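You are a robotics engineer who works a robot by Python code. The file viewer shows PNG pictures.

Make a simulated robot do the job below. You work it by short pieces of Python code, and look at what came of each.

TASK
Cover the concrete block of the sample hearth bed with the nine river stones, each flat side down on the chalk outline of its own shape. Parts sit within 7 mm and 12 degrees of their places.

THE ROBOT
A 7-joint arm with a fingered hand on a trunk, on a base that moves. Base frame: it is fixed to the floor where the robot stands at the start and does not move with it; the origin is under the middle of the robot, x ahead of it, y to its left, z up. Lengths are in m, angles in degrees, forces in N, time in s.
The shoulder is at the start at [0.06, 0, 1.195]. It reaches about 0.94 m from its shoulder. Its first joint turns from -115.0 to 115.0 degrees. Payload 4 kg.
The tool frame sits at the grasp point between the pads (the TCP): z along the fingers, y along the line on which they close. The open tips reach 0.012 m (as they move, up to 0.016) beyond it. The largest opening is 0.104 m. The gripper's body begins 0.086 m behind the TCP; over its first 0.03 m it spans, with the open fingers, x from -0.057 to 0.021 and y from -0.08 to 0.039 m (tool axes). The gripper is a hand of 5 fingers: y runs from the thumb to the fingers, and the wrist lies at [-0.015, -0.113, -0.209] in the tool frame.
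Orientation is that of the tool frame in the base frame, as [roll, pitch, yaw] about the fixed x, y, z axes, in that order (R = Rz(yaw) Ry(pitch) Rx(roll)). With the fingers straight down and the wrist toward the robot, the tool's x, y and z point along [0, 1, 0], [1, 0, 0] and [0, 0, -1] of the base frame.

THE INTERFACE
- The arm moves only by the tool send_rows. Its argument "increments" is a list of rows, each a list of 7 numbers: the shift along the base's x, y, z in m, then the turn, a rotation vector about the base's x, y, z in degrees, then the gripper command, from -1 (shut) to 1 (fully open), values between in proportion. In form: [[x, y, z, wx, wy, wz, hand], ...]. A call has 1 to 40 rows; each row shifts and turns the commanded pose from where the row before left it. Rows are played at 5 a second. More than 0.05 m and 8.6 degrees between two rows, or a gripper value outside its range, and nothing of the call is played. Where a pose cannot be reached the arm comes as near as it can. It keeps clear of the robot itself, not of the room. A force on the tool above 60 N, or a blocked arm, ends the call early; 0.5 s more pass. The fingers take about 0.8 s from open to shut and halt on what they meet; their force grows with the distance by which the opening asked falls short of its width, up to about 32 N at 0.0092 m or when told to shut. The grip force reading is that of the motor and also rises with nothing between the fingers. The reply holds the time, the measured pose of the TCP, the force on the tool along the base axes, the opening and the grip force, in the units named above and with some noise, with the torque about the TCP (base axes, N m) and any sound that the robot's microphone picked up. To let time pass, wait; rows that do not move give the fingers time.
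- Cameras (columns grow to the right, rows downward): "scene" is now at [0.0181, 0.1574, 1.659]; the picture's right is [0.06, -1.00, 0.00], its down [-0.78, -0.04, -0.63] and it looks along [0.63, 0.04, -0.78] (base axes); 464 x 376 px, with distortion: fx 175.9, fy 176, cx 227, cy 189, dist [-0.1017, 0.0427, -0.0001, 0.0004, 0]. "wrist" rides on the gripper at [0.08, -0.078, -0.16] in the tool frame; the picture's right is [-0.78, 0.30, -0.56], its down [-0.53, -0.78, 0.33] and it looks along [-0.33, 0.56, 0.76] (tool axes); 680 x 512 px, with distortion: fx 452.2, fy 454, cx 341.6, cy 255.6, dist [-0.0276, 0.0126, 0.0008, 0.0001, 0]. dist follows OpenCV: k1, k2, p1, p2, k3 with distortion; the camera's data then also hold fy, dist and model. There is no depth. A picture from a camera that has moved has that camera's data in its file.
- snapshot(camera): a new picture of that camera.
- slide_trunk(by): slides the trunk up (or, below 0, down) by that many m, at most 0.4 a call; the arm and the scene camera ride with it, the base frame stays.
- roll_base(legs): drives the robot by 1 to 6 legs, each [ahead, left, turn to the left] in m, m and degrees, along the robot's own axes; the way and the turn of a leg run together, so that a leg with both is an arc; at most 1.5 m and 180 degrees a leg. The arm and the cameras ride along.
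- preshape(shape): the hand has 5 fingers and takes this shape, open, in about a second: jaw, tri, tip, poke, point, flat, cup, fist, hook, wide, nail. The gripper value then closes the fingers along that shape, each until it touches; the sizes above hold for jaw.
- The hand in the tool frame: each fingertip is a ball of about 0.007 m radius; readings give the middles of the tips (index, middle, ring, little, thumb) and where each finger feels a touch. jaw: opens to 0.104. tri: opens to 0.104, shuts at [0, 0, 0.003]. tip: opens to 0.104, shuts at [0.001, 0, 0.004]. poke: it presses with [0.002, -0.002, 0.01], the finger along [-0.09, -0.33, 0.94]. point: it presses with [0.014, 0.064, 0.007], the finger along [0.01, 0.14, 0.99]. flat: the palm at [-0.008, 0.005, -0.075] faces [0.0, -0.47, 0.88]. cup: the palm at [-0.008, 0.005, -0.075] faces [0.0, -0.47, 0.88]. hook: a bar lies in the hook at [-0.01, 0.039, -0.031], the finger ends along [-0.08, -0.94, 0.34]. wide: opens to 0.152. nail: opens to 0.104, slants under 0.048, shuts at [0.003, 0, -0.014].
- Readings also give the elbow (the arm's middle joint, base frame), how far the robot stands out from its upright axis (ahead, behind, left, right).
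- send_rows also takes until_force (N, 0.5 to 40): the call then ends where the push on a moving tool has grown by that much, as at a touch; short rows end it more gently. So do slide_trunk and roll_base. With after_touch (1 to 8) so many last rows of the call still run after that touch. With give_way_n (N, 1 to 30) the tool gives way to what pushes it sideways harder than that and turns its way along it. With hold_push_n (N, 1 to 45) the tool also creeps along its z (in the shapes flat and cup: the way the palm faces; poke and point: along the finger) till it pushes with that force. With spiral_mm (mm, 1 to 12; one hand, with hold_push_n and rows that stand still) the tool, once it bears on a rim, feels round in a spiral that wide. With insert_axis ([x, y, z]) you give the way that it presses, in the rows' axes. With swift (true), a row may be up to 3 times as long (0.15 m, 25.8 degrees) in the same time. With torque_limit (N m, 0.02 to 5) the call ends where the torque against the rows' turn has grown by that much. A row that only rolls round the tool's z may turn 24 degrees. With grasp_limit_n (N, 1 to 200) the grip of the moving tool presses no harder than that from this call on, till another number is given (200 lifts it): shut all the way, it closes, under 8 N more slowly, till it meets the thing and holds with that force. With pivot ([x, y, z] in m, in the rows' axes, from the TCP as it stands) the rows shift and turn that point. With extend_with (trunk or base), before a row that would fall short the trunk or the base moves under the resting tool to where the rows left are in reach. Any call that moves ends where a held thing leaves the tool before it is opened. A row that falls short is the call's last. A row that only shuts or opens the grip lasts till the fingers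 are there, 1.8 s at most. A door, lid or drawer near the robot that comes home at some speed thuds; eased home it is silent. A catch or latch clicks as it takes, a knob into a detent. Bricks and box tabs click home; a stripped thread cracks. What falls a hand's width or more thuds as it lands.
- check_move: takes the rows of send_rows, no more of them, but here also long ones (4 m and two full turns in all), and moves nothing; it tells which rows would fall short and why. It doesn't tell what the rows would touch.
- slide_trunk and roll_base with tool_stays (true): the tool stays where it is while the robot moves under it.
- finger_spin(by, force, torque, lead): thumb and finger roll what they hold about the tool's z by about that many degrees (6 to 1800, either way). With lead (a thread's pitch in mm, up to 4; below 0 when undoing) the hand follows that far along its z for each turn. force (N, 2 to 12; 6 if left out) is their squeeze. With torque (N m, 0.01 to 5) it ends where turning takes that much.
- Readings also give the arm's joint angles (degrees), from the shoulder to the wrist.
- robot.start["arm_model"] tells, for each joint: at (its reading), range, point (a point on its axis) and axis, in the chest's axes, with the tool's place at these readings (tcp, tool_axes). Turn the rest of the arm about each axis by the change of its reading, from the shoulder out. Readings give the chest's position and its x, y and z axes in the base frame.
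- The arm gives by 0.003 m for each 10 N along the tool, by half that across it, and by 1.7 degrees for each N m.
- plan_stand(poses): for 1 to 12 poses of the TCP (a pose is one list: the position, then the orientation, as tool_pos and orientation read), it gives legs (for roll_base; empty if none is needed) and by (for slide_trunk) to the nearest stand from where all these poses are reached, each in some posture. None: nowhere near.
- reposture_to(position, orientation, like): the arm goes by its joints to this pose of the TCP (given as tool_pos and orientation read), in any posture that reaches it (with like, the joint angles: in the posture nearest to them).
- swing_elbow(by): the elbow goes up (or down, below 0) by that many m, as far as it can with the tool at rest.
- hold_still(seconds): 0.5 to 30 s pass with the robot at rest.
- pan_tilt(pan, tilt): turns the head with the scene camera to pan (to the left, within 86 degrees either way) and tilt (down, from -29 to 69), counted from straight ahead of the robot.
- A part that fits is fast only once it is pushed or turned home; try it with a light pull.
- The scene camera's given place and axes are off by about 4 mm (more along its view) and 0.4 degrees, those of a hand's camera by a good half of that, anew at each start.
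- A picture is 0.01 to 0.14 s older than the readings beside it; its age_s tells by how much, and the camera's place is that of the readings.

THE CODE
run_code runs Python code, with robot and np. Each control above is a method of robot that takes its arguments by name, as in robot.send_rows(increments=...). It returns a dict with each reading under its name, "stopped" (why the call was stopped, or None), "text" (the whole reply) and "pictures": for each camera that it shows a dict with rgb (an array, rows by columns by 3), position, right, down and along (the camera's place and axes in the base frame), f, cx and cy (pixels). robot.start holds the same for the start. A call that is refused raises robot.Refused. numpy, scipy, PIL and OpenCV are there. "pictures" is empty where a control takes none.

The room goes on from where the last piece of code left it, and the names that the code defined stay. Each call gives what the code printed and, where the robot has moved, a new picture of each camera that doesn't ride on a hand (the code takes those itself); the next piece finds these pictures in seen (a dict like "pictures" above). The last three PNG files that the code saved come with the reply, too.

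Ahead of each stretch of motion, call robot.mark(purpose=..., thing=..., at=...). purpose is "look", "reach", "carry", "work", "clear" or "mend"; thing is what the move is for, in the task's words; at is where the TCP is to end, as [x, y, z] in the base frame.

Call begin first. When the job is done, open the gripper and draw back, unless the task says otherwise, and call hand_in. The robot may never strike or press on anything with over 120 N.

Request:
begin()

```text
The code runs in /workdir/runs/start0.
clock: 0.0
tool_pos: [0.4418, -0.189, 1.0977]
orientation: [-179.9, 0.0, 90.0]
ft_force: [0.2, -0.1, -0.2]
wrist_torque: [0.01, 0.02, -0.01]
grip_width: 0.1038
grasp_force: 0.0
shape: jaw
fingertips: [[0.0061, 0.0576, 0.0029], [-0.0114, 0.0591, 0.0034], [-0.0279, 0.059, 0.0007], [-0.0433, 0.057, -0.0186], [0.0003, -0.0597, 0.002]]
joint angles: [24.1, 12.2, -14.7, 119.1, 56.1, 30.1, -82.9]
elbow: [0.1257, -0.0295, 1.5388]
trunk travel left (down, up): [-0.775, 0.215]
robot x, y, heading: [-0.0009, -0.0007, 0.2]
stands out: [0.518, 0.276, 0.276, 0.276]
chest position: [0.0013, 0.0002, 1.1959]
chest axes: [[1.0, 0.0, -0.0009], [0.0, 1.0, -0.0001], [0.0009, 0.0001, 1.0]]
head pan, tilt: [3.3, 51.1]
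at 0 s; pictures: scene
```

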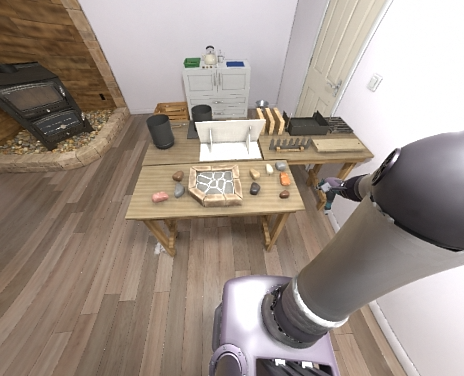

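```python
from PIL import Image
import cv2, json
print({k:v for k,v in robot.start.items() if k not in('pictures','text')})
p=robot.start['pictures']['scene']
print({k:v for k,v in p.items() if k!='rgb'})
im=Image.fromarray(p['rgb']).crop((115,130,325,235)).resize((1680,840),Image.BICUBIC); im.save('a.png')
w=robot.snapshot(camera='wrist')
print(w['text'])
pw=w['pictures']['wrist']
print({k:v for k,v in pw.items() if k!='rgb'})
Image.fromarray(pw['rgb']).save('b.png')
```

```text
{'stopped': None, 'clock': 0.0, 'tool_pos': [0.4418, -0.189, 1.0977], 'orientation': [-179.9, 0.0, 90.0], 'ft_force': [0.2, -0.1, -0.2], 'wrist_torque': [0.01, 0.02, -0.01], 'grip_width': 0.1038, 'grasp_force': 0.0, 'shape': 'jaw', 'fingertips': [[0.0061, 0.0576, 0.0029], [-0.0114, 0.0591, 0.0034], [-0.0279, 0.059, 0.0007], [-0.0433, 0.057, -0.0186], [0.0003, -0.0597, 0.002]], 'joint angles': [24.1, 12.2, -14.7, 119.1, 56.1, 30.1, -82.9], 'elbow': [0.1257, -0.0295, 1.5388], 'trunk travel left (down, up)': [-0.775, 0.215], 'robot x, y, heading': [-0.0009, -0.0007, 0.2], 'stands out': [0.518, 0.276, 0.276, 0.276], 'chest position': [0.0013, 0.0002, 1.1959], 'chest axes': [[1.0, 0.0, -0.0009], [0.0, 1.0, -0.0001], [0.0009, 0.0001, 1.0]], 'head pan, tilt': [3.3, 51.1], 'arm_model': {'at': [24.11, 12.18, -14.67, 119.08, 56.14, 30.09, -82.89], 'range': [[-112.0, 112.0], [-18.0, 155.0], [-147.0, 147.0], [2.0, 152.0], [-164.0, 164.0], [-115.0, 115.0], [-172.0, 172.0]], 'point': [[0.0591, -0.0001, -0.0998], [0.059, -0.0001, 0.0002], [0.0791, -0.0092, 0.1028], [0.1261, -0.0303, 0.3423], [0.19, -0.0861, 0.2692], [0.3259, -0.2045, 0.1137], [0.3681, -0.2045, 0.0579]], 'axis': [[0.0009, 0.0001, -1.0], [0.4084, 0.9128, 0.0005], [0.1918, -0.0863, 0.9776], [0.6211, 0.7819, -0.0528], [0.5708, -0.4976, -0.6531],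 [0.792, 0.1238, 0.5979], [0.6025, 0.0, -0.7981]], 'slides': [False, False, False, False, False, False, False], 'tcp': [0.4395, -0.1895, -0.0954], 'tool_axes': [[0.0, 1.0, 0.0], [1.0, 0.0, 0.0009], [0.0009, 0.0, -1.0]]}}
{'position': array([0.0181, 0.1574, 1.659 ]), 'right': array([ 5.750e-02, -9.983e-01,  1.000e-04]), 'down': array([-0.7772, -0.0448, -0.6277]), 'along': array([ 0.6266,  0.036 , -0.7785]), 'f': 175.9, 'cx': 227.0, 'cy': 189.0, 'fy': 176.0, 'dist': array([-1.017e-01,  4.270e-02, -1.000e-04,  4.000e-04,  0.000e+00]), 'model': 'radial', 'age_s': 0.118}
taken
{'position': array([ 0.3648, -0.1078,  1.2587]), 'right': array([ 0.2967, -0.7757,  0.557 ]), 'down': array([-0.7777, -0.5349, -0.3305]), 'along': array([ 0.5543, -0.3352, -0.7619]), 'f': 452.2, 'cx': 341.6, 'cy': 255.6, 'fy': 454.0, 'dist': array([-0.0276,  0.0126,  0.0008,  0.0001,  0.    ]), 'model': 'radial', 'age_s': 0.106}
at 0 s; pictures: a.png, b.png
```

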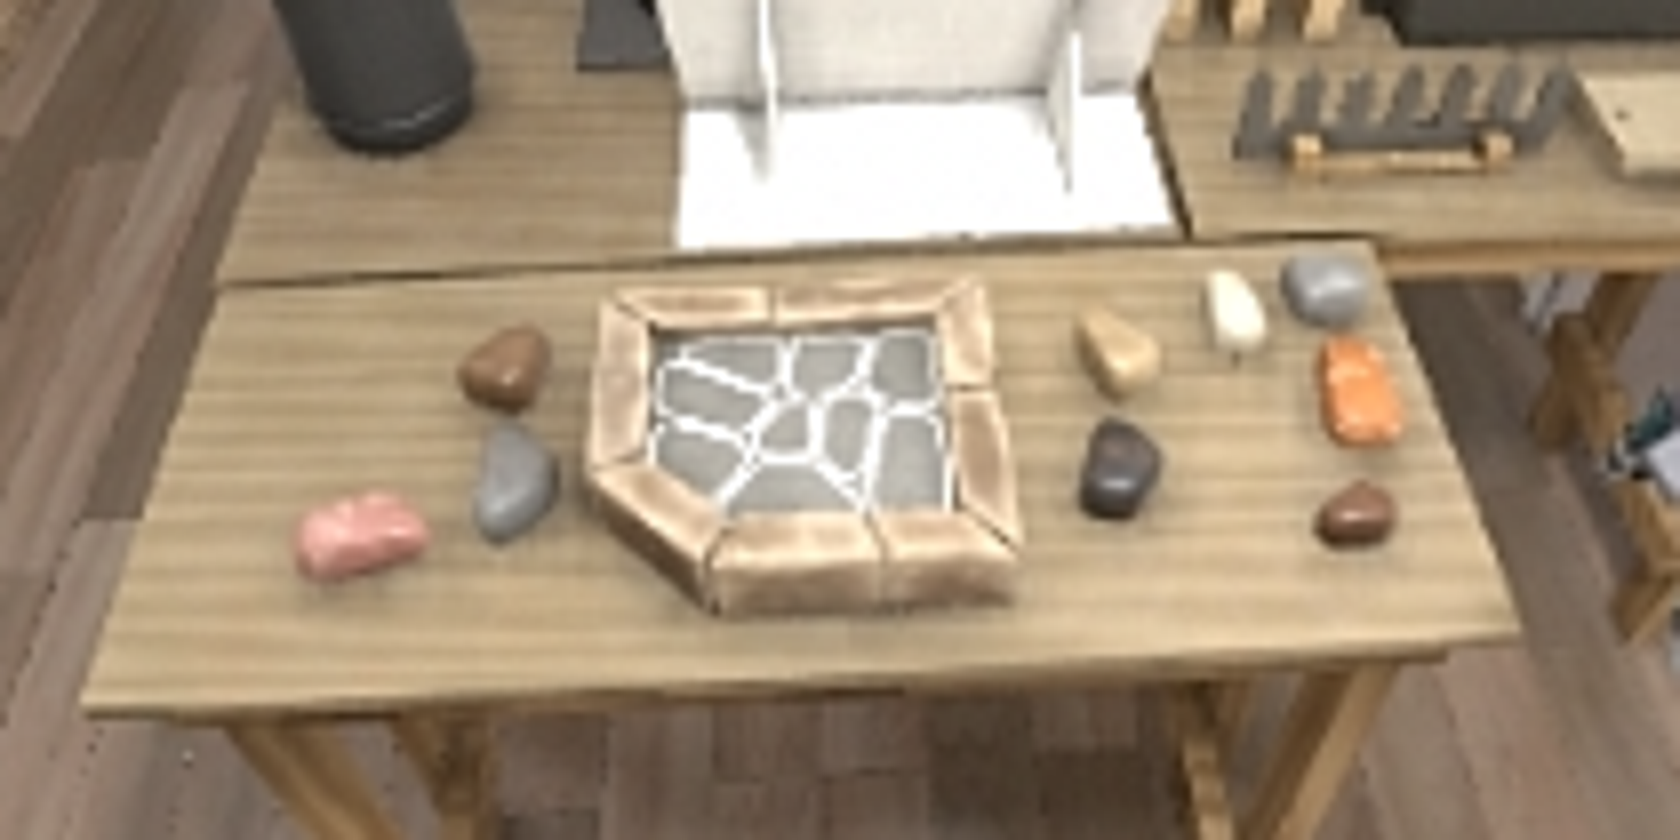

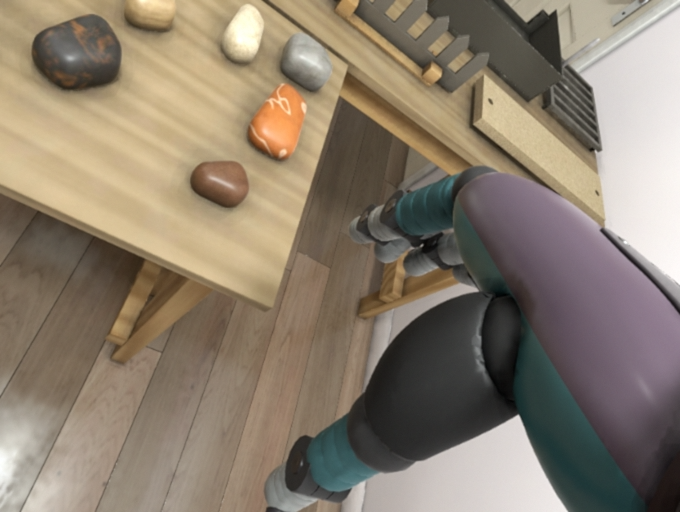

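```python
from scipy.spatial.transform import Rotation as Rot
def KD(p):
    return np.array([[p['f'],0,p['cx']],[0,p.get('fy',p['f']),p['cy']],[0,0,1.]]), np.array(p.get('dist',np.zeros(5)),float)
def CR(p):
    M=np.array([p['right'],p['down'],p['along']],float)
    u,s,vt=np.linalg.svd(M); return u@vt
def rays(p,uv):
    K,D=KD(p); uv=np.array(uv,float).reshape(-1,1,2)
    n=cv2.undistortPointsIter(uv,K,D,None,None,(cv2.TERM_CRITERIA_COUNT|cv2.TERM_CRITERIA_EPS,50,1e-9)).reshape(-1,2)
    d=np.c_[n,np.ones(len(n))]@CR(p)
    return d/np.linalg.norm(d,axis=1,keepdims=True)
def onz(p,uv,z):
    d=rays(p,uv); o=np.array(p['position'],float)
    return o+d*((z-o[2])/d[:,2:3])
def proj(p,X):
    K,D=KD(p); X=np.array(X,float).reshape(-1,3)
    c=(X-np.array(p['position']))@CR(p).T
    x=c[:,0]/c[:,2]; y=c[:,1]/c[:,2]; r2=x*x+y*y
    f=1+D[0]*r2+D[1]*r2*r2+D[4]*r2**3
    xd=x*f+2*D[2]*x*y+D[3]*(r2+2*x*x); yd=y*f+D[2]*(r2+2*y*y)+2*D[3]*x*y
    return np.c_[K[0,0]*xd+K[0,2],K[1,1]*yd+K[1,2]]
def tri(obs):
    A=np.zeros((3,3));b=np.zeros(3);L=[]
    for p,uv in obs:
        d=rays(p,uv)[0];o=np.array(p['position']);M=np.eye(3)-np.outer(d,d);A+=M;b+=M@o;L.append((M,o))
    X=np.linalg.solve(A,b)
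    return X,[round(float(np.linalg.norm(M@(X-o))),4) for M,o in L]
S0=p; W0=pw
def s(u,v): return (115+(u+.5)/8-.5,130+(v+.5)/8-.5)
print('corner',tri([(S0,s(1520,632)),(W0,(270,303))]))
print('corner far',tri([(S0,s(1372,240)),(W0,(348,66))]))
print('brown',tri([(S0,s(1355,513)),(W0,(220,183))]))
print('orange',tri([(S0,s(1360,390)),(W0,(278,122))]))
print('black',tri([(S0,s(1120,468)),(W0,(77,52))]))
print('white',tri([(S0,s(1235,308)),(W0,(243,34))]))
print('grey',tri([(S0,s(1326,288)),(W0,(306,62))]))
```

```text
corner (array([ 0.55175056, -0.23143798,  0.8619613 ]), [0.0053, 0.0053])
corner far (array([ 0.92243969, -0.18579461,  0.87431364]), [0.0031, 0.0031])
brown (array([ 0.62289331, -0.12507208,  0.88865655]), [0.0001, 0.0001])
orange (array([ 0.72738117, -0.14106438,  0.89882941]), [0.0022, 0.0022])
black (array([0.65434926, 0.03738515, 0.88718443]), [0.0006, 0.0006])
white (array([ 0.81569043, -0.0579179 ,  0.88973143]), [0.0034, 0.0034])
grey (array([ 0.84286938, -0.13280864,  0.89291315]), [0.0014, 0.0014])
at 0 s; pictures: none, as the robot has not moved
```

```python
def ortho(p,z,x0,x1,y0,y1,res=0.001,interp=cv2.INTER_CUBIC,img=None):
    # picture: up = +x, left = +y
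    xs=np.arange(x1,x0,-res); ys=np.arange(y1,y0,-res)
    Y,X=np.meshgrid(ys,xs)
    P=np.c_[X.ravel(),Y.ravel(),np.full(X.size,z)]
    uv=proj(p,P).astype(np.float32)
    c=(P-np.array(p['position']))@CR(p).T
    bad=(c[:,2]<0.02)|(np.hypot(c[:,0],c[:,1])>2.5*c[:,2]); uv[bad]=-10
    return cv2.remap(p['rgb'] if img is None else img,uv[:,0].reshape(X.shape),uv[:,1].reshape(X.shape),interp)
def grid(im,x0,x1,y0,y1,res,step=0.05):
    im=im.copy()
    for x in np.arange(np.ceil(x0/step)*step,x1,step):
        r=int(round((x1-x)/res)); cv2.line(im,(0,r),(12,r),(255,255,0),1); cv2.putText(im,'%.2f'%x,(14,r+4),0,0.4,(255,255,0),1)
        for y in np.arange(np.ceil(y0/step)*step,y1,step):
            c=int(round((y1-y)/res)); cv2.drawMarker(im,(c,r),(0,255,255),cv2.MARKER_CROSS,5,1)
    for y in np.arange(np.ceil(y0/step)*step,y1,step):
        c=int(round((y1-y)/res)); cv2.putText(im,'%.2f'%y,(c-15,12),0,0.4,(255,255,0),1)
    return im
a=(0.5,1.05,-0.3,0.8)
Image.fromarray(grid(ortho(S0,0.89,*a,res=0.0007),*a,0.0007)).save('a.png')
a=(0.5,1.0,-0.3,0.2)
Image.fromarray(grid(ortho(W0,0.89,*a,res=0.0005),*a,0.0005)).save('b.png')
```

```text
at 0 s; pictures: a.png, b.png
```

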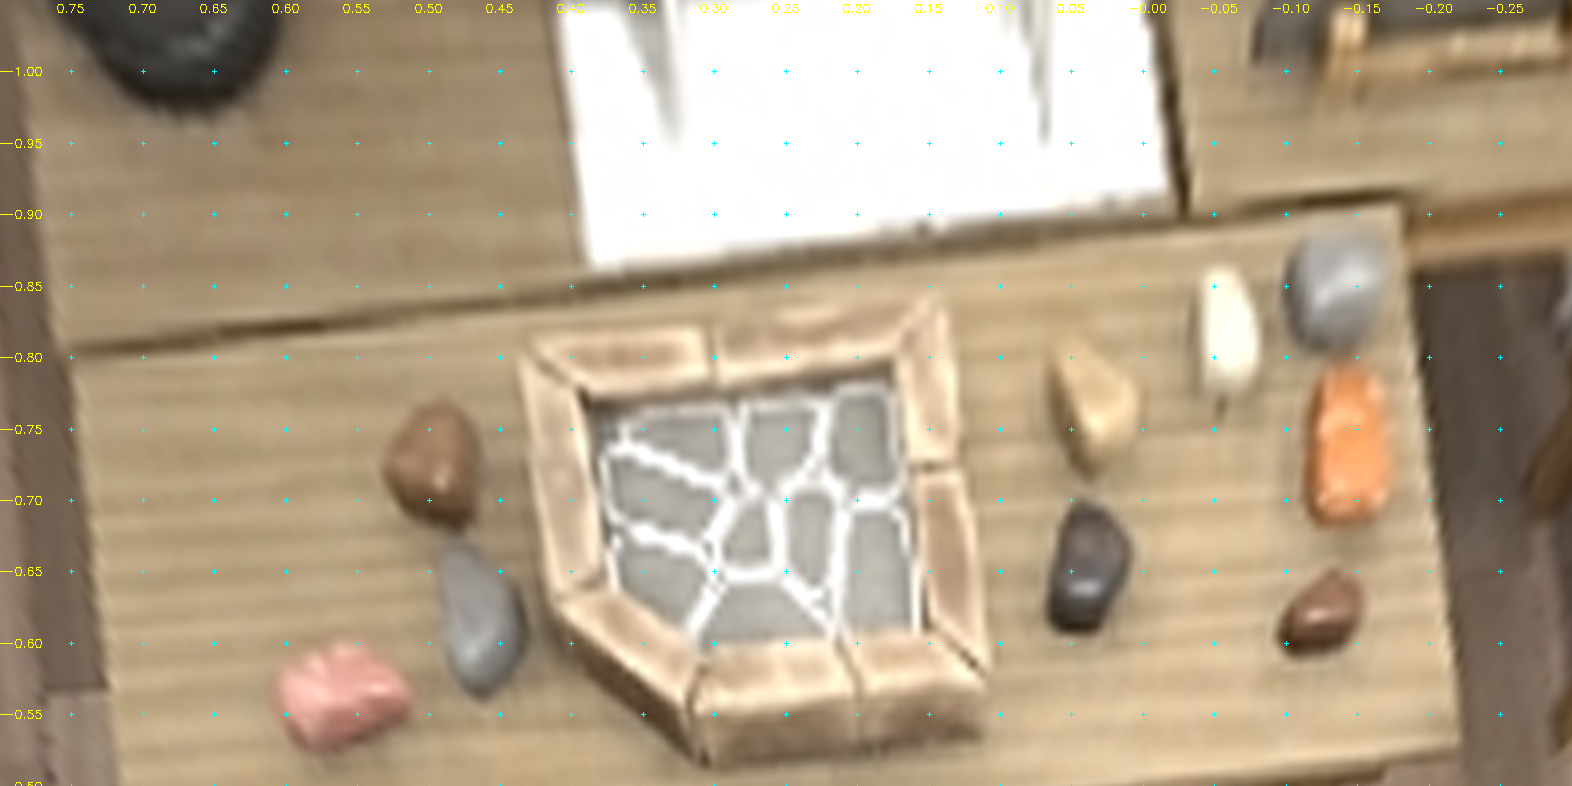

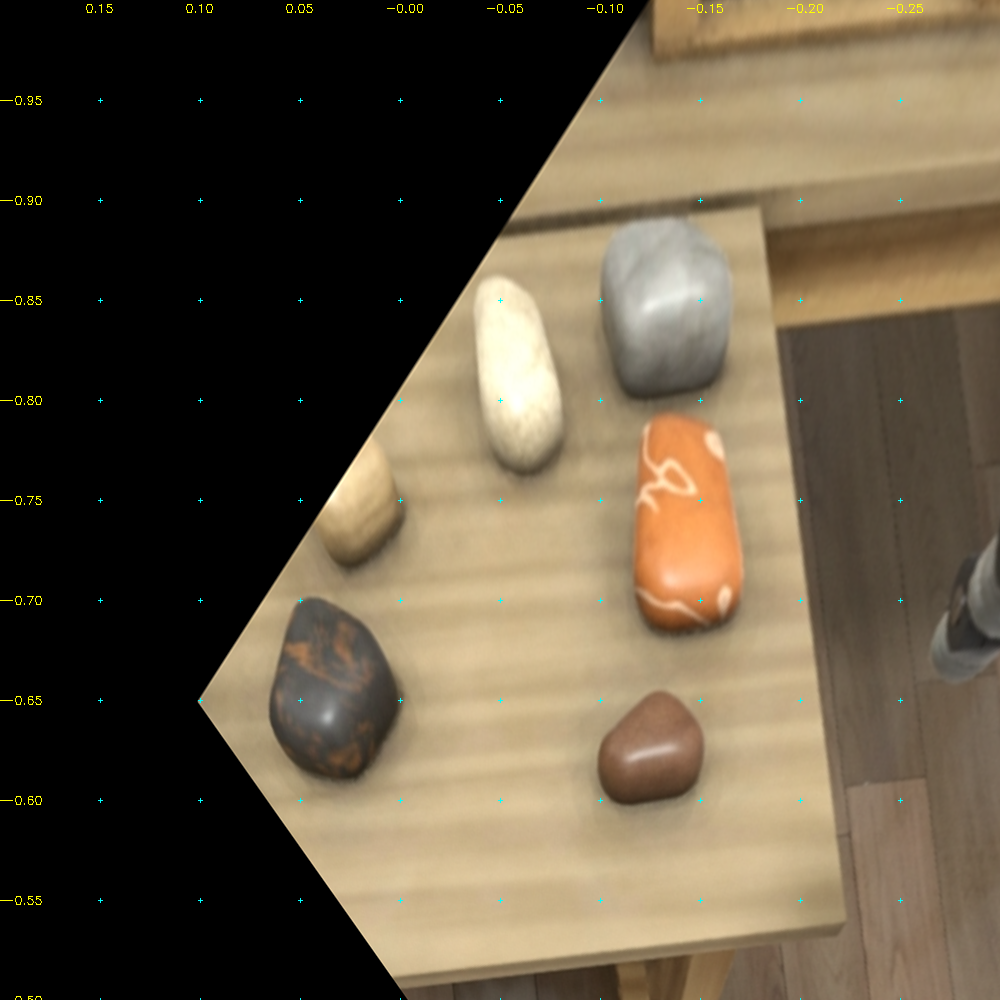

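```python
AM=robot.start['arm_model']
q0=np.array(AM['at']); QR=np.array(AM['range']); JP=np.array(AM['point']); JA=np.array(AM['axis']); JA/=np.linalg.norm(JA,axis=1,keepdims=True)
T0=np.array(AM['tcp']); R0=np.array(AM['tool_axes']).T
def rodr(a,t):
    K=np.array([[0,-a[2],a[1]],[a[2],0,-a[0]],[-a[1],a[0],0]]); return np.eye(3)+np.sin(t)*K+(1-np.cos(t))*K@K
def fk(q):
    R=np.eye(3);t=np.zeros(3);pts=[];ax=[]
    for i in range(7):
        pts.append(R@JP[i]+t); ax.append(R@JA[i])
        Ri=rodr(JA[i],np.radians(q[i]-q0[i])); ti=JP[i]-Ri@JP[i]
        t=R@ti+t; R=R@Ri
    return R@T0+t,R@R0,np.array(pts),np.array(ax)
def Rdown(psi):  # psi: heading of tool y (thumb -> fingers) in the base frame, degrees
    c,s_=np.cos(np.radians(psi)),np.sin(np.radians(psi))
    return np.array([[-s_,c,0],[c,s_,0],[0,0,-1.]]).T
def ik(P,R,q,n=60):
    q=np.array(q,float)
    mid=QR.mean(1); half=(QR[:,1]-QR[:,0])/2
    for it in range(n):
        p_,R_,pts,ax=fk(q)
        e=np.r_[P-p_,0.3*Rot.from_matrix(R@R_.T).as_rotvec()]
        J=np.r_[np.cross(ax,p_-pts).T,0.3*ax.T]
        Ji=J.T@np.linalg.inv(J@J.T+1e-4*np.eye(6))
        dq=Ji@e+(np.eye(7)-Ji@J)@(-0.08*((q-mid)/half)**5)
        dq=np.degrees(dq); dq*=min(1,15/ (np.abs(dq).max()+1e-9))
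        q=np.clip(q+dq,QR[:,0],QR[:,1])
        if np.linalg.norm(e)<2e-4 and it>3: break
    return q,np.linalg.norm(e)
def yawrange(P,base,zc):
    Rb=Rot.from_euler('z',base[2],degrees=True).as_matrix()
    Pl=Rb.T@(np.array(P)-np.array([base[0],base[1],zc]))
    az=np.degrees(np.arctan2(Pl[1],Pl[0]-0.06))
    qs,e=ik(Pl,Rdown(az),q0,100)
    if e>0.002: return None
    out=[]
    for sg in(-1,1):
        q=qs;k=0
        while k<220:
            q2,e=ik(Pl,Rdown(az+sg*(k+10)),q)
            if e>0.002:break
            q=q2;k+=10
        out.append(round(az+sg*k+base[2]))
    return out
pts=dict(bedc=(0.68,0.27),bedfar=(0.75,0.2),bednear=(0.62,0.27),grey=(0.84,-0.13),orange=(0.73,-0.14),sbrown=(0.62,-0.125),white=(0.81,-0.058),tan=(0.76,0.03),black=(0.65,0.035),brown=(0.72,0.495),greyL=(0.61,0.465),pink=(0.56,0.56))
for base,zc in[((0.16,0.2,6),1.195),((0.16,0.2,6),1.08),((0.16,0.2,6),1.3),((0.18,0.12,6),1.15)]:
    print(base,zc,{k:yawrange((*v,0.9),base,zc) for k,v in pts.items()})
```

```text
(0.16, 0.2, 6) 1.195 {'bedc': [-212, 218], 'bedfar': [-221, 189], 'bednear': [-211, 229], 'grey': [-108, 42], 'orange': [-164, 86], 'sbrown': [-260, 150], 'white': [-134, 76], 'tan': [-238, 162], 'black': [-242, 188], 'brown': [-140, 200], 'greyL': [-186, 244], 'pink': [-174, 246]}
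(0.16, 0.2, 6) 1.08 {'bedc': [-212, 218], 'bedfar': [-191, 189], 'bednear': [-211, 229], 'grey': [-118, 42], 'orange': [-164, 86], 'sbrown': [-230, 150], 'white': [-144, 76], 'tan': [-178, 142], 'black': [-242, 188], 'brown': [-120, 180], 'greyL': [-186, 244], 'pink': [-174, 76]}
(0.16, 0.2, 6) 1.3 {'bedc': [-212, 218], 'bedfar': [-221, 189], 'bednear': [-211, 229], 'grey': [-98, 32], 'orange': [-154, 66], 'sbrown': [-260, 150], 'white': [-124, 66], 'tan': [-178, 122], 'black': [-242, 188], 'brown': [-120, 160], 'greyL': [-186, 244], 'pink': [-174, 246]}
(0.18, 0.12, 6) 1.15 {'bedc': [-202, 228], 'bedfar': [-212, 208], 'bednear': [-199, 241], 'grey': [-133, 77], 'orange': [-249, 151], 'sbrown': [-253, 177], 'white': [-168, 122], 'tan': [-230, 180], 'black': [-233, 207], 'brown': [-102, 58], 'greyL': [-178, 242], 'pink': [-166, 244]}
at 0 s; pictures: none, as the robot has not moved
```

```python
robot.mark(purpose="reach",thing="sample hearth bed and river stones",at=[0.62,0.04,1.098])
r=robot.roll_base(legs=[[0.169,0.171,6]])
print(r['text'])
PICS={'W0':W0,'S0':S0}
def snap(name,cam='wrist',save=True):
    w=robot.snapshot(camera=cam); PICS[name]=w['pictures'][cam]
    if save: Image.fromarray(PICS[name]['rgb']).save(name+'.png')
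    return PICS[name]
W1=snap('W1')
a=(0.5,0.95,-0.22,0.45)
Image.fromarray(grid(ortho(W1,0.89,*a,res=0.0005),*a,0.0005)).save('b.png')
```

```text
clock: 2.2
tool_pos: [0.6203, 0.0343, 1.099]
orientation: [-179.9, 0.1, 96.1]
ft_force: [-0.1, 0.0, -0.1]
wrist_torque: [0.02, -0.01, 0.0]
grip_width: 0.1038
grasp_force: 0.0
shape: jaw
fingertips: [[0.0061, 0.0576, 0.0029], [-0.0114, 0.0591, 0.0034], [-0.0279, 0.059, 0.0007], [-0.0433, 0.057, -0.0186], [0.0003, -0.0597, 0.002]]
joint angles: [24.1, 12.2, -14.7, 119.1, 56.0, 30.1, -82.8]
elbow: [0.2935, 0.1598, 1.5379]
trunk travel left (down, up): [-0.775, 0.215]
robot x, y, heading: [0.1619, 0.18, 6.1]
stands out: [0.518, 0.276, 0.276, 0.276]
chest position: [0.1631, 0.1755, 1.1944]
chest axes: [[0.9944, 0.1058, -0.001], [-0.1058, 0.9944, -0.0002], [0.001, 0.0003, 1.0]]
head pan, tilt: [3.3, 51.1]
at 2 s; pictures: scene, W1.png, b.png
```

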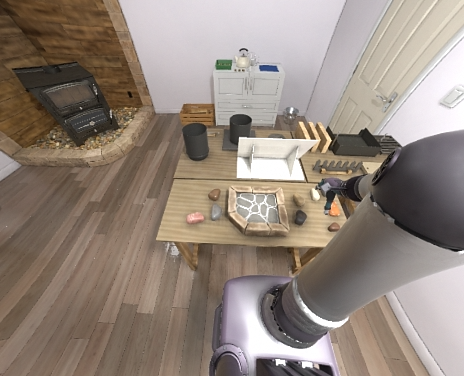

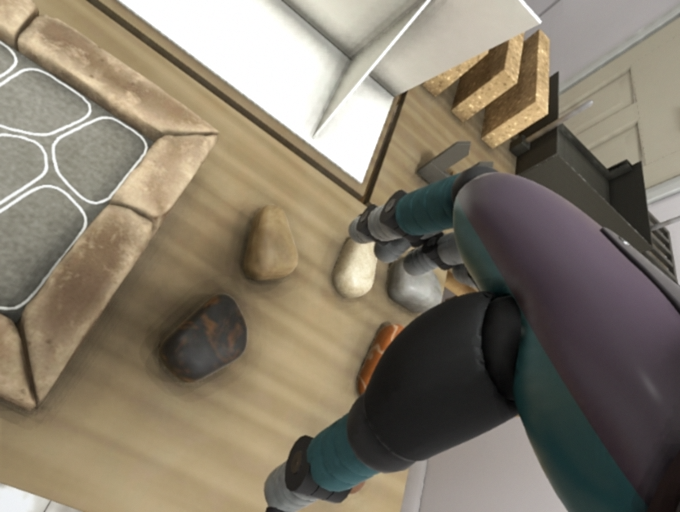

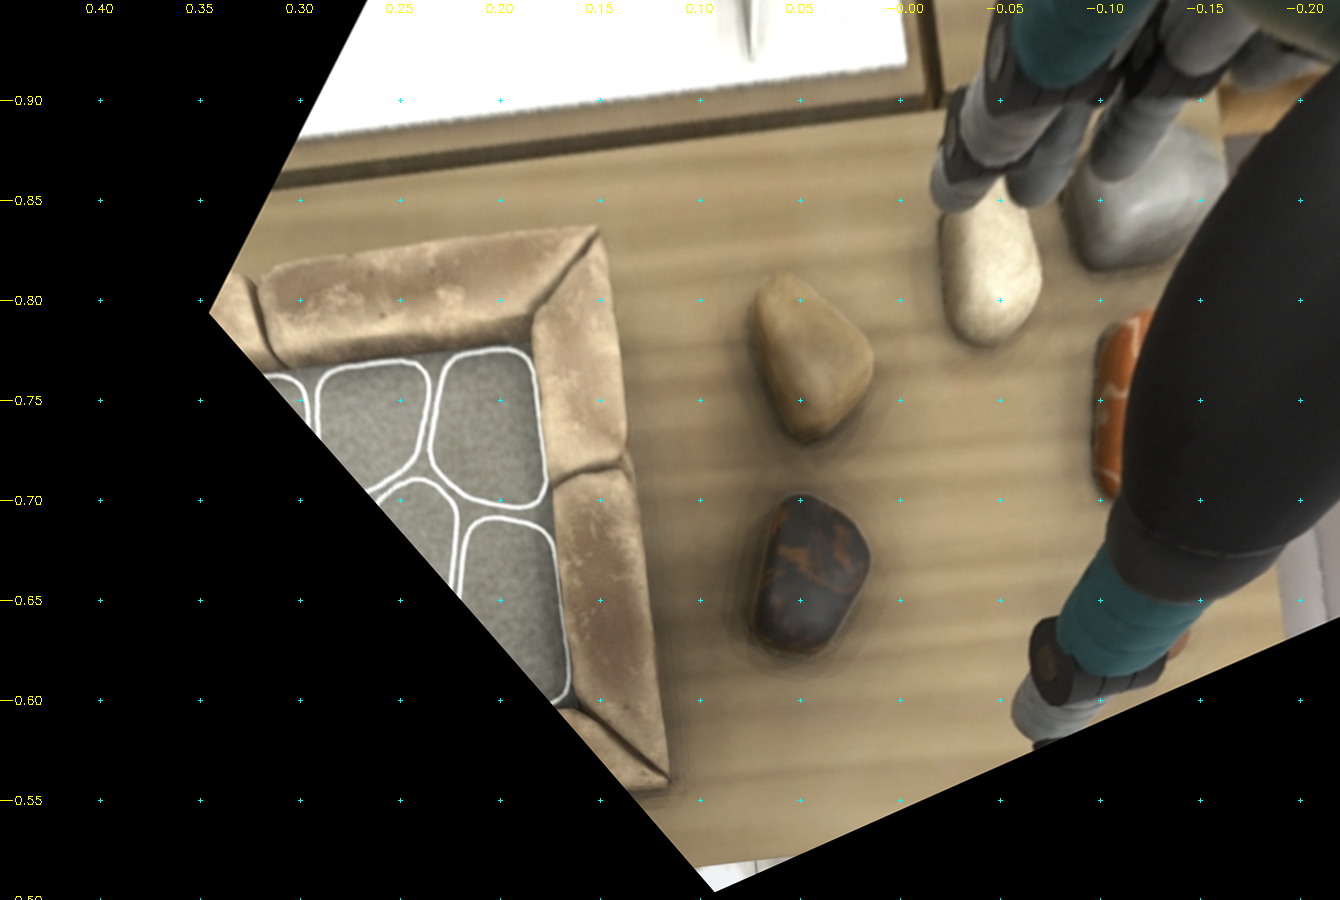

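```python
from scipy.spatial.transform import Slerp
from scipy.interpolate import CubicSpline, PchipInterpolator
ST={'r':r}
def pose(r=None):
    r=r or ST['r']; return np.array(r['tool_pos']),Rot.from_euler('xyz',r['orientation'],degrees=True).as_matrix()
CAMT=np.array([0.08,-0.078,-0.16])
P_,R_=pose(); CAMR=CR(W1)@R_; CAMT=R_.T@(W1['position']-P_); print(CAMT,CAMR)
def fakecam(P,R):
    M=CAMR@R.T; d=dict(W1); d.update(position=P+R@CAMT,right=M[0],down=M[1],along=M[2]); return d
def mkrows(Ps,Rs,hs,P0,R0_):
    rows=[];p_,r_=P0,R0_
    for P,R,h in zip(Ps,Rs,hs):
        rows.append([*map(float,P-p_),*map(float,np.degrees(Rot.from_matrix(R@r_.T).as_rotvec())),float(h)]); p_,r_=P,R
    return rows
def timeparam(Pf,Rf,vmax=0.042,wmax=7.8,nmin=3):
    # Pf,Rf dense path; returns indices (eased at both ends)
    dp=np.linalg.norm(np.diff(Pf,axis=0),axis=1)/vmax
    Rr=Rot.from_matrix(Rf); dr=np.degrees((Rr[1:]*Rr[:-1].inv()).magnitude())/wmax
    c=np.r_[0,np.cumsum(np.maximum(dp,dr)+1e-9)]; L=c[-1]
    n=max(nmin,int(np.ceil(L+1.5)))
    while True:
        w=np.ones(n); 
        for k,f in enumerate((0.45,0.8)): w[k]=min(w[k],f)
        for k,f in enumerate((0.3,0.7)): w[n-1-k]=min(w[n-1-k],f)
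        if L/w.sum()<=1.0: break
        n+=1
    t=np.cumsum(w)/w.sum()*L
    return np.clip(np.searchsorted(c,t-1e-9),0,len(c)-1)
def line_rows(P1,R1,h,**k):
    P0,R0_=pose(); t=np.linspace(0,1,600)
    Pf=P0+np.outer(t,np.array(P1)-P0); Rf=Slerp([0,1],Rot.from_matrix([R0_,R1]))(t).as_matrix()
    i=timeparam(Pf,Rf,**k); return mkrows(Pf[i],Rf[i],[h]*len(i),P0,R0_)
def send(rows,show=True,**k):
    r=robot.send_rows(increments=rows,**k); ST['r']=r
    if show: print({q:r.get(q) for q in('clock','stopped','tool_pos','orientation','ft_force','grip_width','grasp_force','joint angles')})
    return r
def Rtilt(psi,tilt):
    return Rdown(psi)@Rot.from_euler('x',tilt,degrees=True).as_matrix()
R1=Rtilt(6,22); print(R1@np.array([-0.047,0.461,0.886]))
P1=np.array([0.655,0.295,1.22])-R1@CAMT; print(P1)
fc=fakecam(P1,R1)
print(proj(fc,[[0.78,0.18,0.88],[0.76,0.39,0.88],[0.63,0.38,0.88],[0.58,0.31,0.88],[0.59,0.16,0.88]]).round())
rows=line_rows(P1,R1,1); print(len(rows)); print(robot.check_move(increments=rows)['text'])
```

```text
[ 0.08191374 -0.07768129 -0.15860787] [[-0.77727371  0.29691008 -0.5546981 ]
 [-0.53405675 -0.77744355  0.33221215]
 [-0.33260933  0.55446003  0.76285327]]
[ 0.09991983 -0.03675689 -0.99417853]
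[0.67610253 0.21485303 1.04384142]
[[361. 230.]
 [129.  59.]
 [  1. 212.]
 [ 45. 342.]
 [240. 445.]]
7
every row is in reach
fingertips at the last pose, as now bent (base frame): [[0.727, 0.226, 1.019], [0.729, 0.209, 1.018], [0.732, 0.193, 1.022], [0.739, 0.178, 1.04], [0.62, 0.209, 1.064]]
at 2 s; pictures: scene
```

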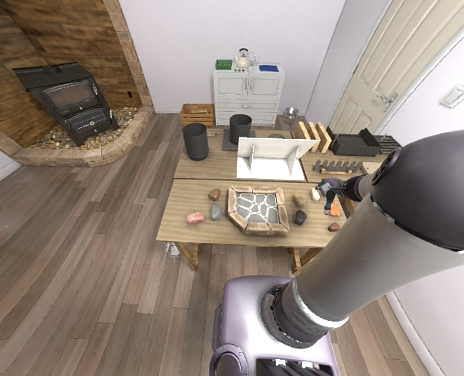

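```python
CAMT=np.array([0.0812,-0.0775,-0.160])
P1=np.array([0.655,0.300,1.255])-R1@CAMT; print(P1)
fc=fakecam(P1,R1)
print(proj(fc,[[0.78,0.18,0.88],[0.76,0.39,0.88],[0.63,0.38,0.88],[0.58,0.31,0.88],[0.59,0.16,0.88]]).round())
robot.mark(purpose="look",thing="chalk outlines on the concrete block",at=P1.tolist())
r=send(line_rows(P1,R1,1))
W2=snap('W2'); print(W2['position'],W2['age_s'])
a=(0.5,0.87,0.08,0.52)
Image.fromarray(grid(ortho(W2,0.88,*a,res=0.0004),*a,0.0004)).save('b.png')
```

```text
[0.67534211 0.22049077 1.07761857]
[[348. 236.]
 [136.  83.]
 [ 22. 222.]
 [ 61. 339.]
 [236. 432.]]
{'clock': 4.8, 'stopped': None, 'tool_pos': [0.6755, 0.2223, 1.0775], 'orientation': [-158.0, -0.1, 95.8], 'ft_force': [-0.4, 0.0, 0.8], 'grip_width': 0.1038, 'grasp_force': 0.0, 'joint angles': [-13.5, 25.2, -21.4, 101.1, 15.8, 41.1, -15.3]}
[0.6541 0.3    1.2536] 0.102
at 5 s; pictures: scene, W2.png, b.png
```

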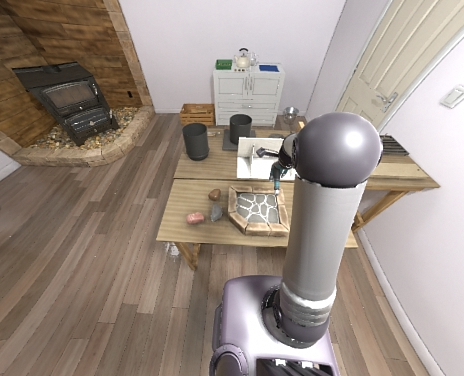

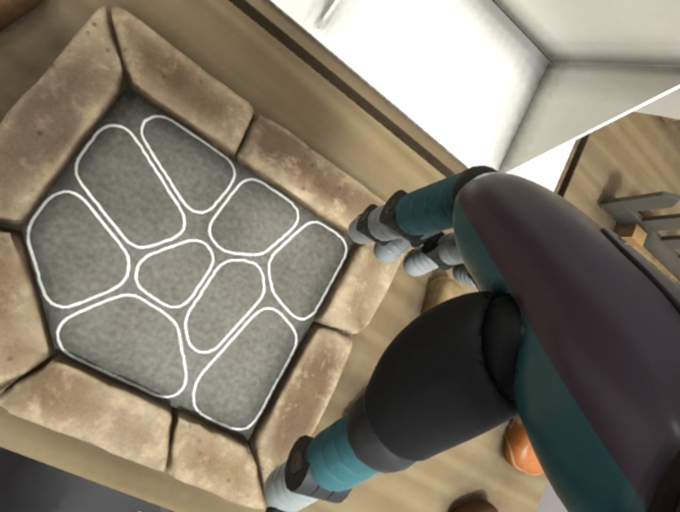

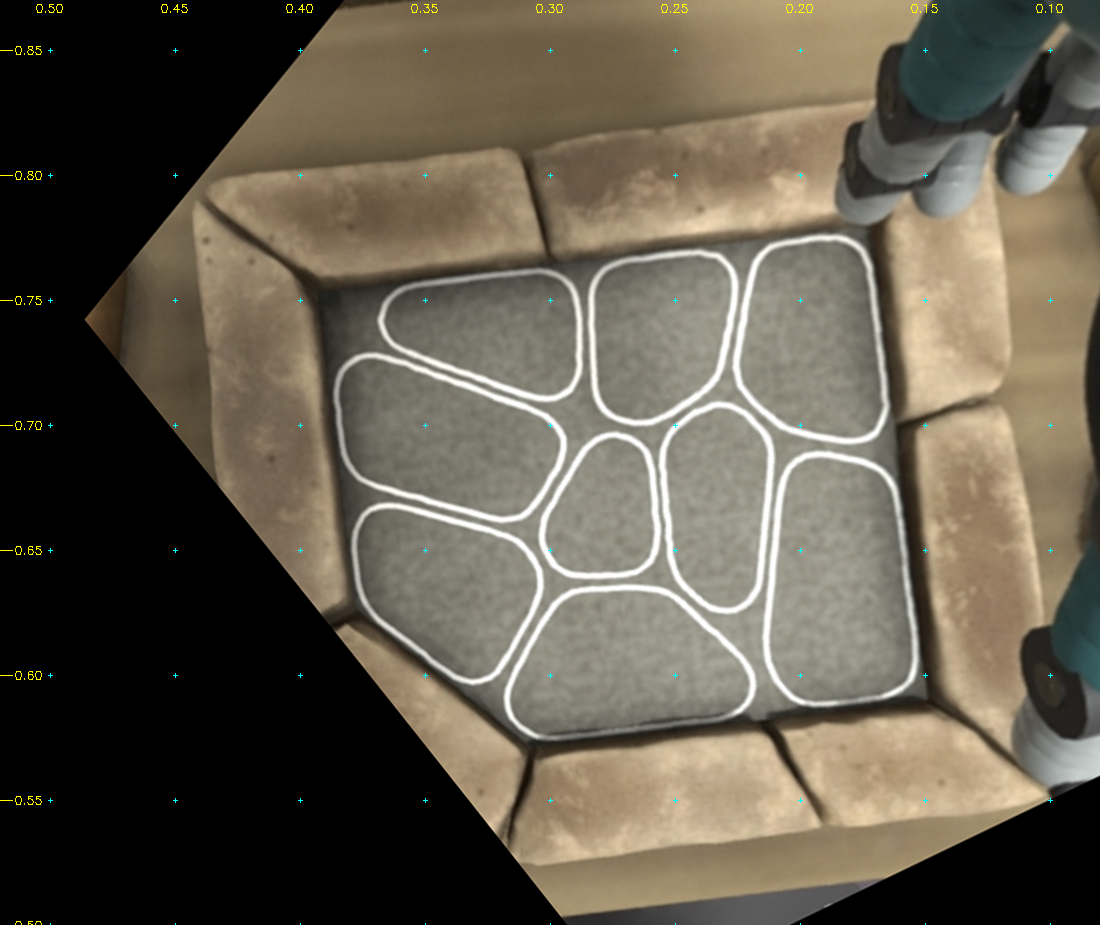

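```python
from scipy import ndimage as ndi, optimize as opt
W2b=snap('W2b',save=False); print(W2b['position'],W2b['along'],W2['along'])
def hp(im,s1=1.5,s2=12):
    g=im.astype(np.float32).mean(2); return ndi.gaussian_filter(g,s1)-ndi.gaussian_filter(g,s2)
def sweep(pa,pb,a,zs,res=0.0005):
    out=[]
    for z in zs:
        A=hp(ortho(pa,z,*a,res=res)); B=hp(ortho(pb,z,*a,res=res))
        m=10
        c=cv2.matchTemplate(A,B[m:-m,m:-m],cv2.TM_CCOEFF_NORMED); i=np.unravel_index(c.argmax(),c.shape)
        out.append((round(z,4),round(float(c[m,m]),2),round(float(c.max()),2),-(i[0]-m)*res*1e3,-(i[1]-m)*res*1e3))
    return out
for o in sweep(W1,W2,(0.69,0.765,0.18,0.25),np.arange(0.865,0.895,0.002)): print(o)
print('rim far')
for o in sweep(W1,W2,(0.778,0.805,0.21,0.31),np.arange(0.88,0.92,0.003)): print(o)
print('rim right')
for o in sweep(W1,W2,(0.61,0.74,0.125,0.155),np.arange(0.88,0.92,0.003)): print(o)
print('corner',tri([(S0,s(1520,632)),(W0,(270,303))]))
Image.fromarray(W1['rgb']).resize((1360,1024),Image.BICUBIC).save('a.png')
Image.fromarray(W2['rgb']).resize((1360,1024),Image.BICUBIC).save('b.png')
```

```text
[0.6541 0.3    1.2536] [ 0.2652 -0.306  -0.9144] [ 0.2652 -0.306  -0.9144]
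(np.float64(0.865), 0.08, 0.09, np.float64(0.5), np.float64(-1.0))
(np.float64(0.867), 0.08, 0.09, np.float64(-0.5), np.float64(-2.0))
(np.float64(0.869), 0.07, 0.09, np.float64(-1.0), np.float64(-3.0))
(np.float64(0.871), 0.06, 0.08, np.float64(-1.5), np.float64(-3.5))
(np.float64(0.873), 0.04, 0.1, np.float64(5.0), np.float64(-0.5))
(np.float64(0.875), 0.01, 0.11, np.float64(5.0), np.float64(-1.0))
(np.float64(0.877), -0.03, 0.11, np.float64(5.0), np.float64(-1.0))
(np.float64(0.879), -0.08, 0.11, np.float64(4.0), np.float64(-2.5))
(np.float64(0.881), -0.12, 0.1, np.float64(3.5), np.float64(-3.5))
(np.float64(0.883), -0.15, 0.1, np.float64(2.5), np.float64(-5.0))
(np.float64(0.885), -0.16, 0.15, np.float64(2.0), np.float64(5.0))
(np.float64(0.887), -0.16, 0.15, np.float64(1.5), np.float64(4.500000000000001))
(np.float64(0.889), -0.11, 0.15, np.float64(0.5), np.float64(3.5))
(np.float64(0.891), -0.02, 0.35, np.float64(3.0), np.float64(5.0))
(np.float64(0.893), 0.08, 0.81, np.float64(2.5), np.float64(5.0))
(np.float64(0.895), 0.1, 0.99, np.float64(2.0), np.float64(5.0))
rim far
(np.float64(0.88), -0.3, 0.12, np.float64(-5.0), np.float64(-5.0))
(np.float64(0.883), -0.22, 0.02, np.float64(5.0), np.float64(1.5))
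(np.float64(0.886), -0.14, 0.08, np.float64(5.0), np.float64(0.0))
(np.float64(0.889), -0.1, 0.09, np.float64(5.0), np.float64(-1.5))
(np.float64(0.892), -0.12, 0.08, np.float64(5.0), np.float64(-4.500000000000001))
(np.float64(0.895), -0.19, 0.06, np.float64(5.0), np.float64(-5.0))
(np.float64(0.898), -0.23, 0.07, np.float64(-3.0), np.float64(5.0))
(np.float64(0.901), -0.19, 0.2, np.float64(-5.0), np.float64(5.0))
(np.float64(0.904), -0.08, 0.27, np.float64(3.5), np.float64(5.0))
(np.float64(0.907), 0.02, 0.62, np.float64(3.0), np.float64(5.0))
(np.float64(0.91), 0.23, 0.87, np.float64(2.0), np.float64(5.0))
(np.float64(0.913), 0.47, 0.9, np.float64(1.5), np.float64(3.5))
(np.float64(0.916), 0.74, 0.9, np.float64(0.5), np.float64(2.0))
(np.float64(0.919), 0.86, 0.89, np.float64(-0.5), np.float64(0.0))
rim right
(np.float64(0.88), -0.09, 0.0, np.float64(0.0), np.float64(5.0))
(np.float64(0.883), -0.07, 0.02, np.float64(-1.0), np.float64(5.0))
(np.float64(0.886), -0.05, 0.03, np.float64(-3.0), np.float64(5.0))
(np.float64(0.889), -0.05, 0.03, np.float64(-5.0), np.float64(5.0))
(np.float64(0.892), -0.1, 0.04, np.float64(-5.0), np.float64(5.0))
(np.float64(0.895), -0.16, 0.03, np.float64(-5.0), np.float64(5.0))
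(np.float64(0.898), -0.2, 0.31, np.float64(5.0), np.float64(5.0))
(np.float64(0.901), -0.22, 0.61, np.float64(5.0), np.float64(5.0))
(np.float64(0.904), -0.17, 0.76, np.float64(4.500000000000001), np.float64(5.0))
(np.float64(0.907), -0.01, 0.86, np.float64(3.5), np.float64(5.0))
(np.float64(0.91), 0.26, 0.93, np.float64(2.0), np.float64(5.0))
(np.float64(0.913), 0.58, 0.92, np.float64(1.0), np.float64(3.5))
(np.float64(0.916), 0.82, 0.89, np.float64(0.0), np.float64(1.5))
(np.float64(0.919), 0.82, 0.87, np.float64(-1.0), np.float64(-0.5))
corner (array([ 0.55175056, -0.23143798,  0.8619613 ]), [0.0053, 0.0053])
at 5 s; pictures: a.png, b.png
```

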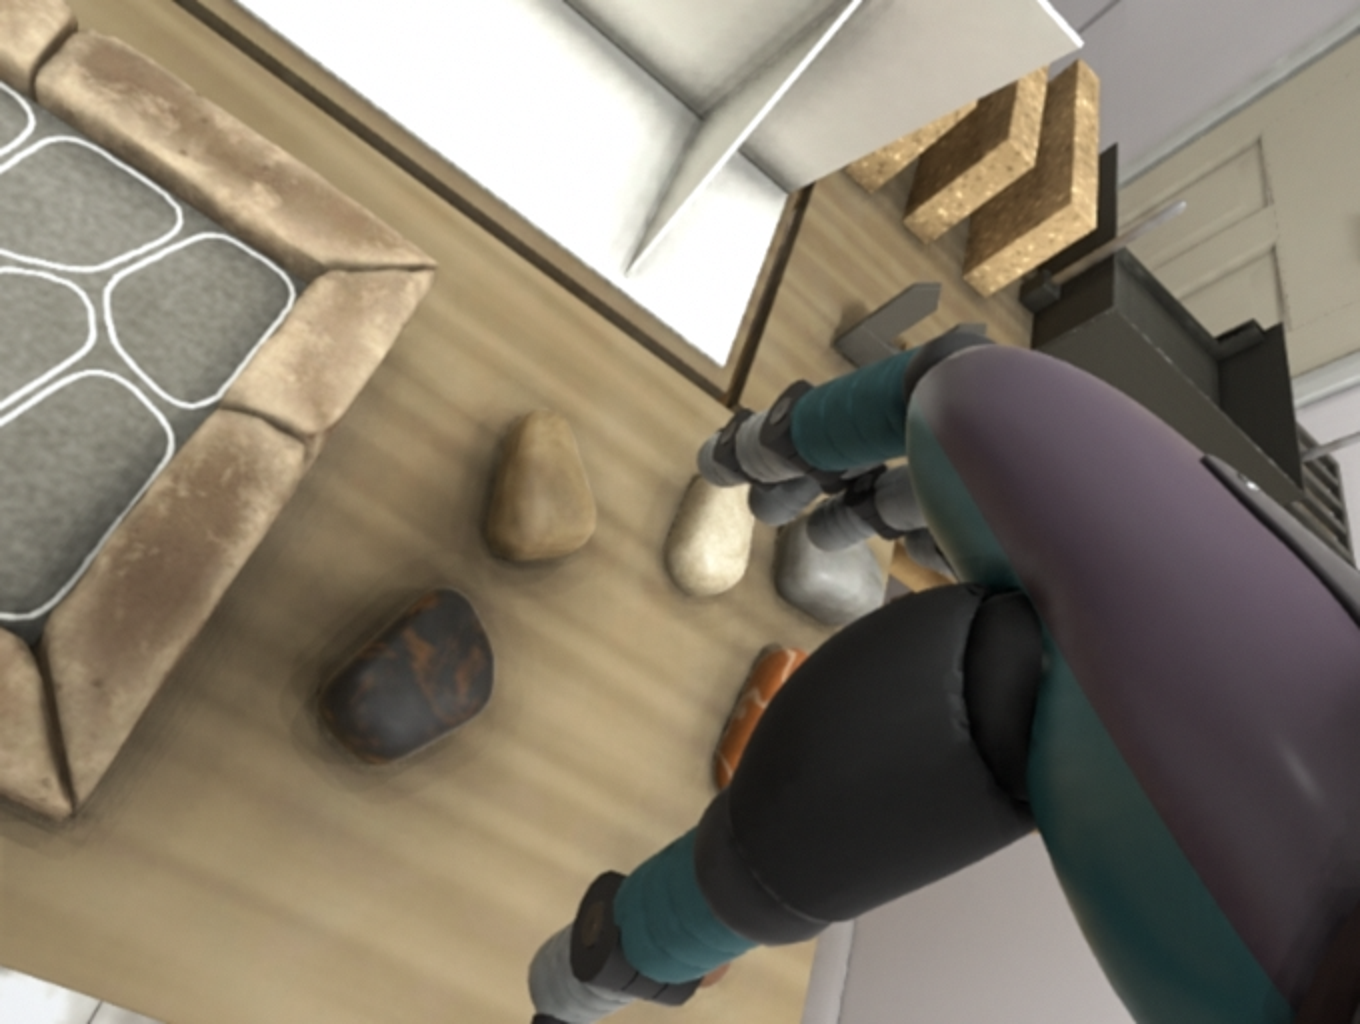

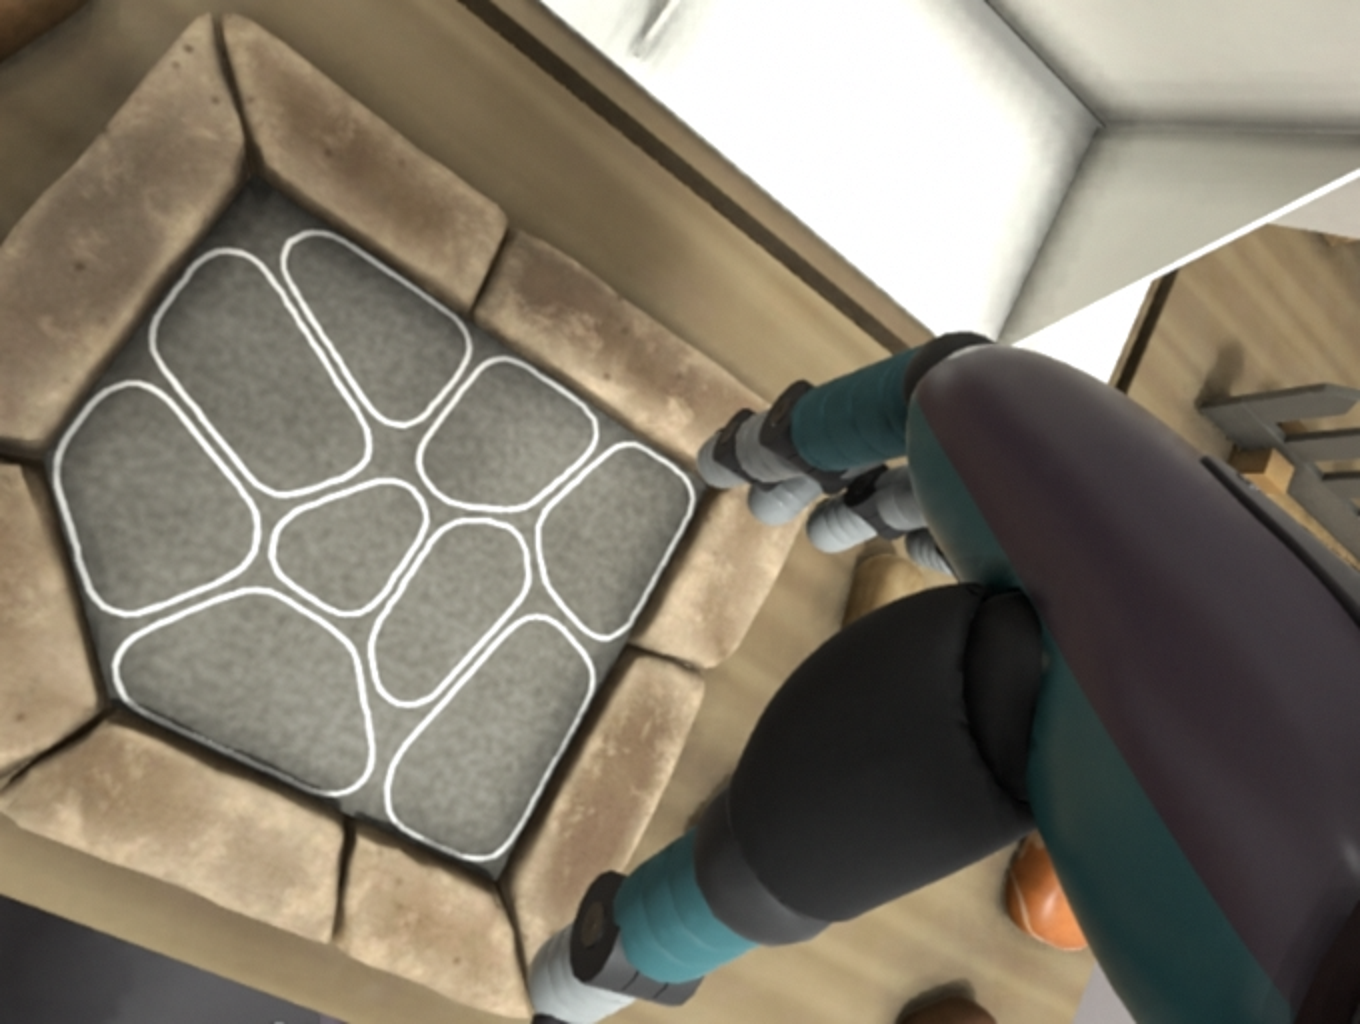

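```python
f=lambda o:print([float(x) for x in o])
for o in sweep(W1,W2,(0.69,0.765,0.18,0.25),np.arange(0.898,0.910,0.001),res=0.0003): f(o)
print('table near edge/back edge')
for o in sweep(W1,W2,(0.84,0.93,0.19,0.27),np.arange(0.85,0.88,0.003)): f(o)
print('W0 W1 table')
for o in sweep(W0,W1,(0.58,0.74,-0.07,-0.005),np.arange(0.85,0.88,0.003)): f(o)
a=(0.5,0.95,-0.22,0.2)
A=ortho(W0,0.865,*a,res=0.0005);B=ortho(W1,0.865,*a,res=0.0005)
Image.fromarray(np.hstack([grid(A,*a,0.0005),grid(B,*a,0.0005)])).save('b.png')
```

```text
[0.898, -0.09, 0.98, 0.9, 2.9999999999999996]
[0.899, -0.04, 0.99, 0.6, 2.6999999999999997]
[0.9, 0.12, 0.99, 0.3, 2.1]
[0.901, 0.39, 0.99, 0.0, 1.4999999999999998]
[0.902, 0.67, 0.99, -0.3, 0.9]
[0.903, 0.84, 0.99, -0.6, 0.6]
[0.904, 0.82, 0.99, -0.9, 0.0]
[0.905, 0.62, 0.99, -1.2, -0.6]
[0.906, 0.34, 0.99, -1.4999999999999998, -1.2]
[0.907, 0.09, 0.98, -2.1, -1.8]
[0.908, -0.05, 0.98, -2.4, -2.4]
[0.909, -0.07, 0.98, -2.6999999999999997, -2.6999999999999997]
[0.91, -0.01, 0.94, -2.9999999999999996, -2.9999999999999996]
table near edge/back edge
[0.85, 0.89, 0.91, -1.0, 3.5]
[0.853, 0.75, 0.92, -1.0, -4.500000000000001]
[0.856, 0.52, 0.92, -2.0, -3.5]
[0.859, 0.24, 0.92, -3.0, -2.5]
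[0.862, -0.03, 0.93, -4.0, -2.5]
[0.865, -0.22, 0.94, -5.0, -2.5]
[0.868, -0.37, 0.9, -5.0, -5.0]
[0.871, -0.47, 0.7, -5.0, -5.0]
[0.874, -0.52, 0.42, -5.0, -5.0]
[0.877, -0.49, 0.31, 5.0, 5.0]
[0.88, -0.37, 0.36, 5.0, 5.0]
W0 W1 table
[0.85, 0.72, 0.98, 2.5, 0.0]
[0.853, 0.91, 0.98, 1.5, -2.0]
[0.856, 0.96, 0.98, 0.0, -3.5]
[0.859, 0.84, 0.98, -1.0, -5.0]
[0.862, 0.59, 0.96, -2.5, -5.0]
[0.865, 0.27, 0.92, -4.0, -5.0]
[0.868, -0.05, 0.85, -5.0, -5.0]
[0.871, -0.27, 0.69, -5.0, -5.0]
[0.874, -0.37, 0.44, -5.0, -5.0]
[0.877, -0.39, 0.19, -5.0, -5.0]
[0.88, -0.36, -0.04, -5.0, -5.0]
at 5 s; pictures: b.png
```

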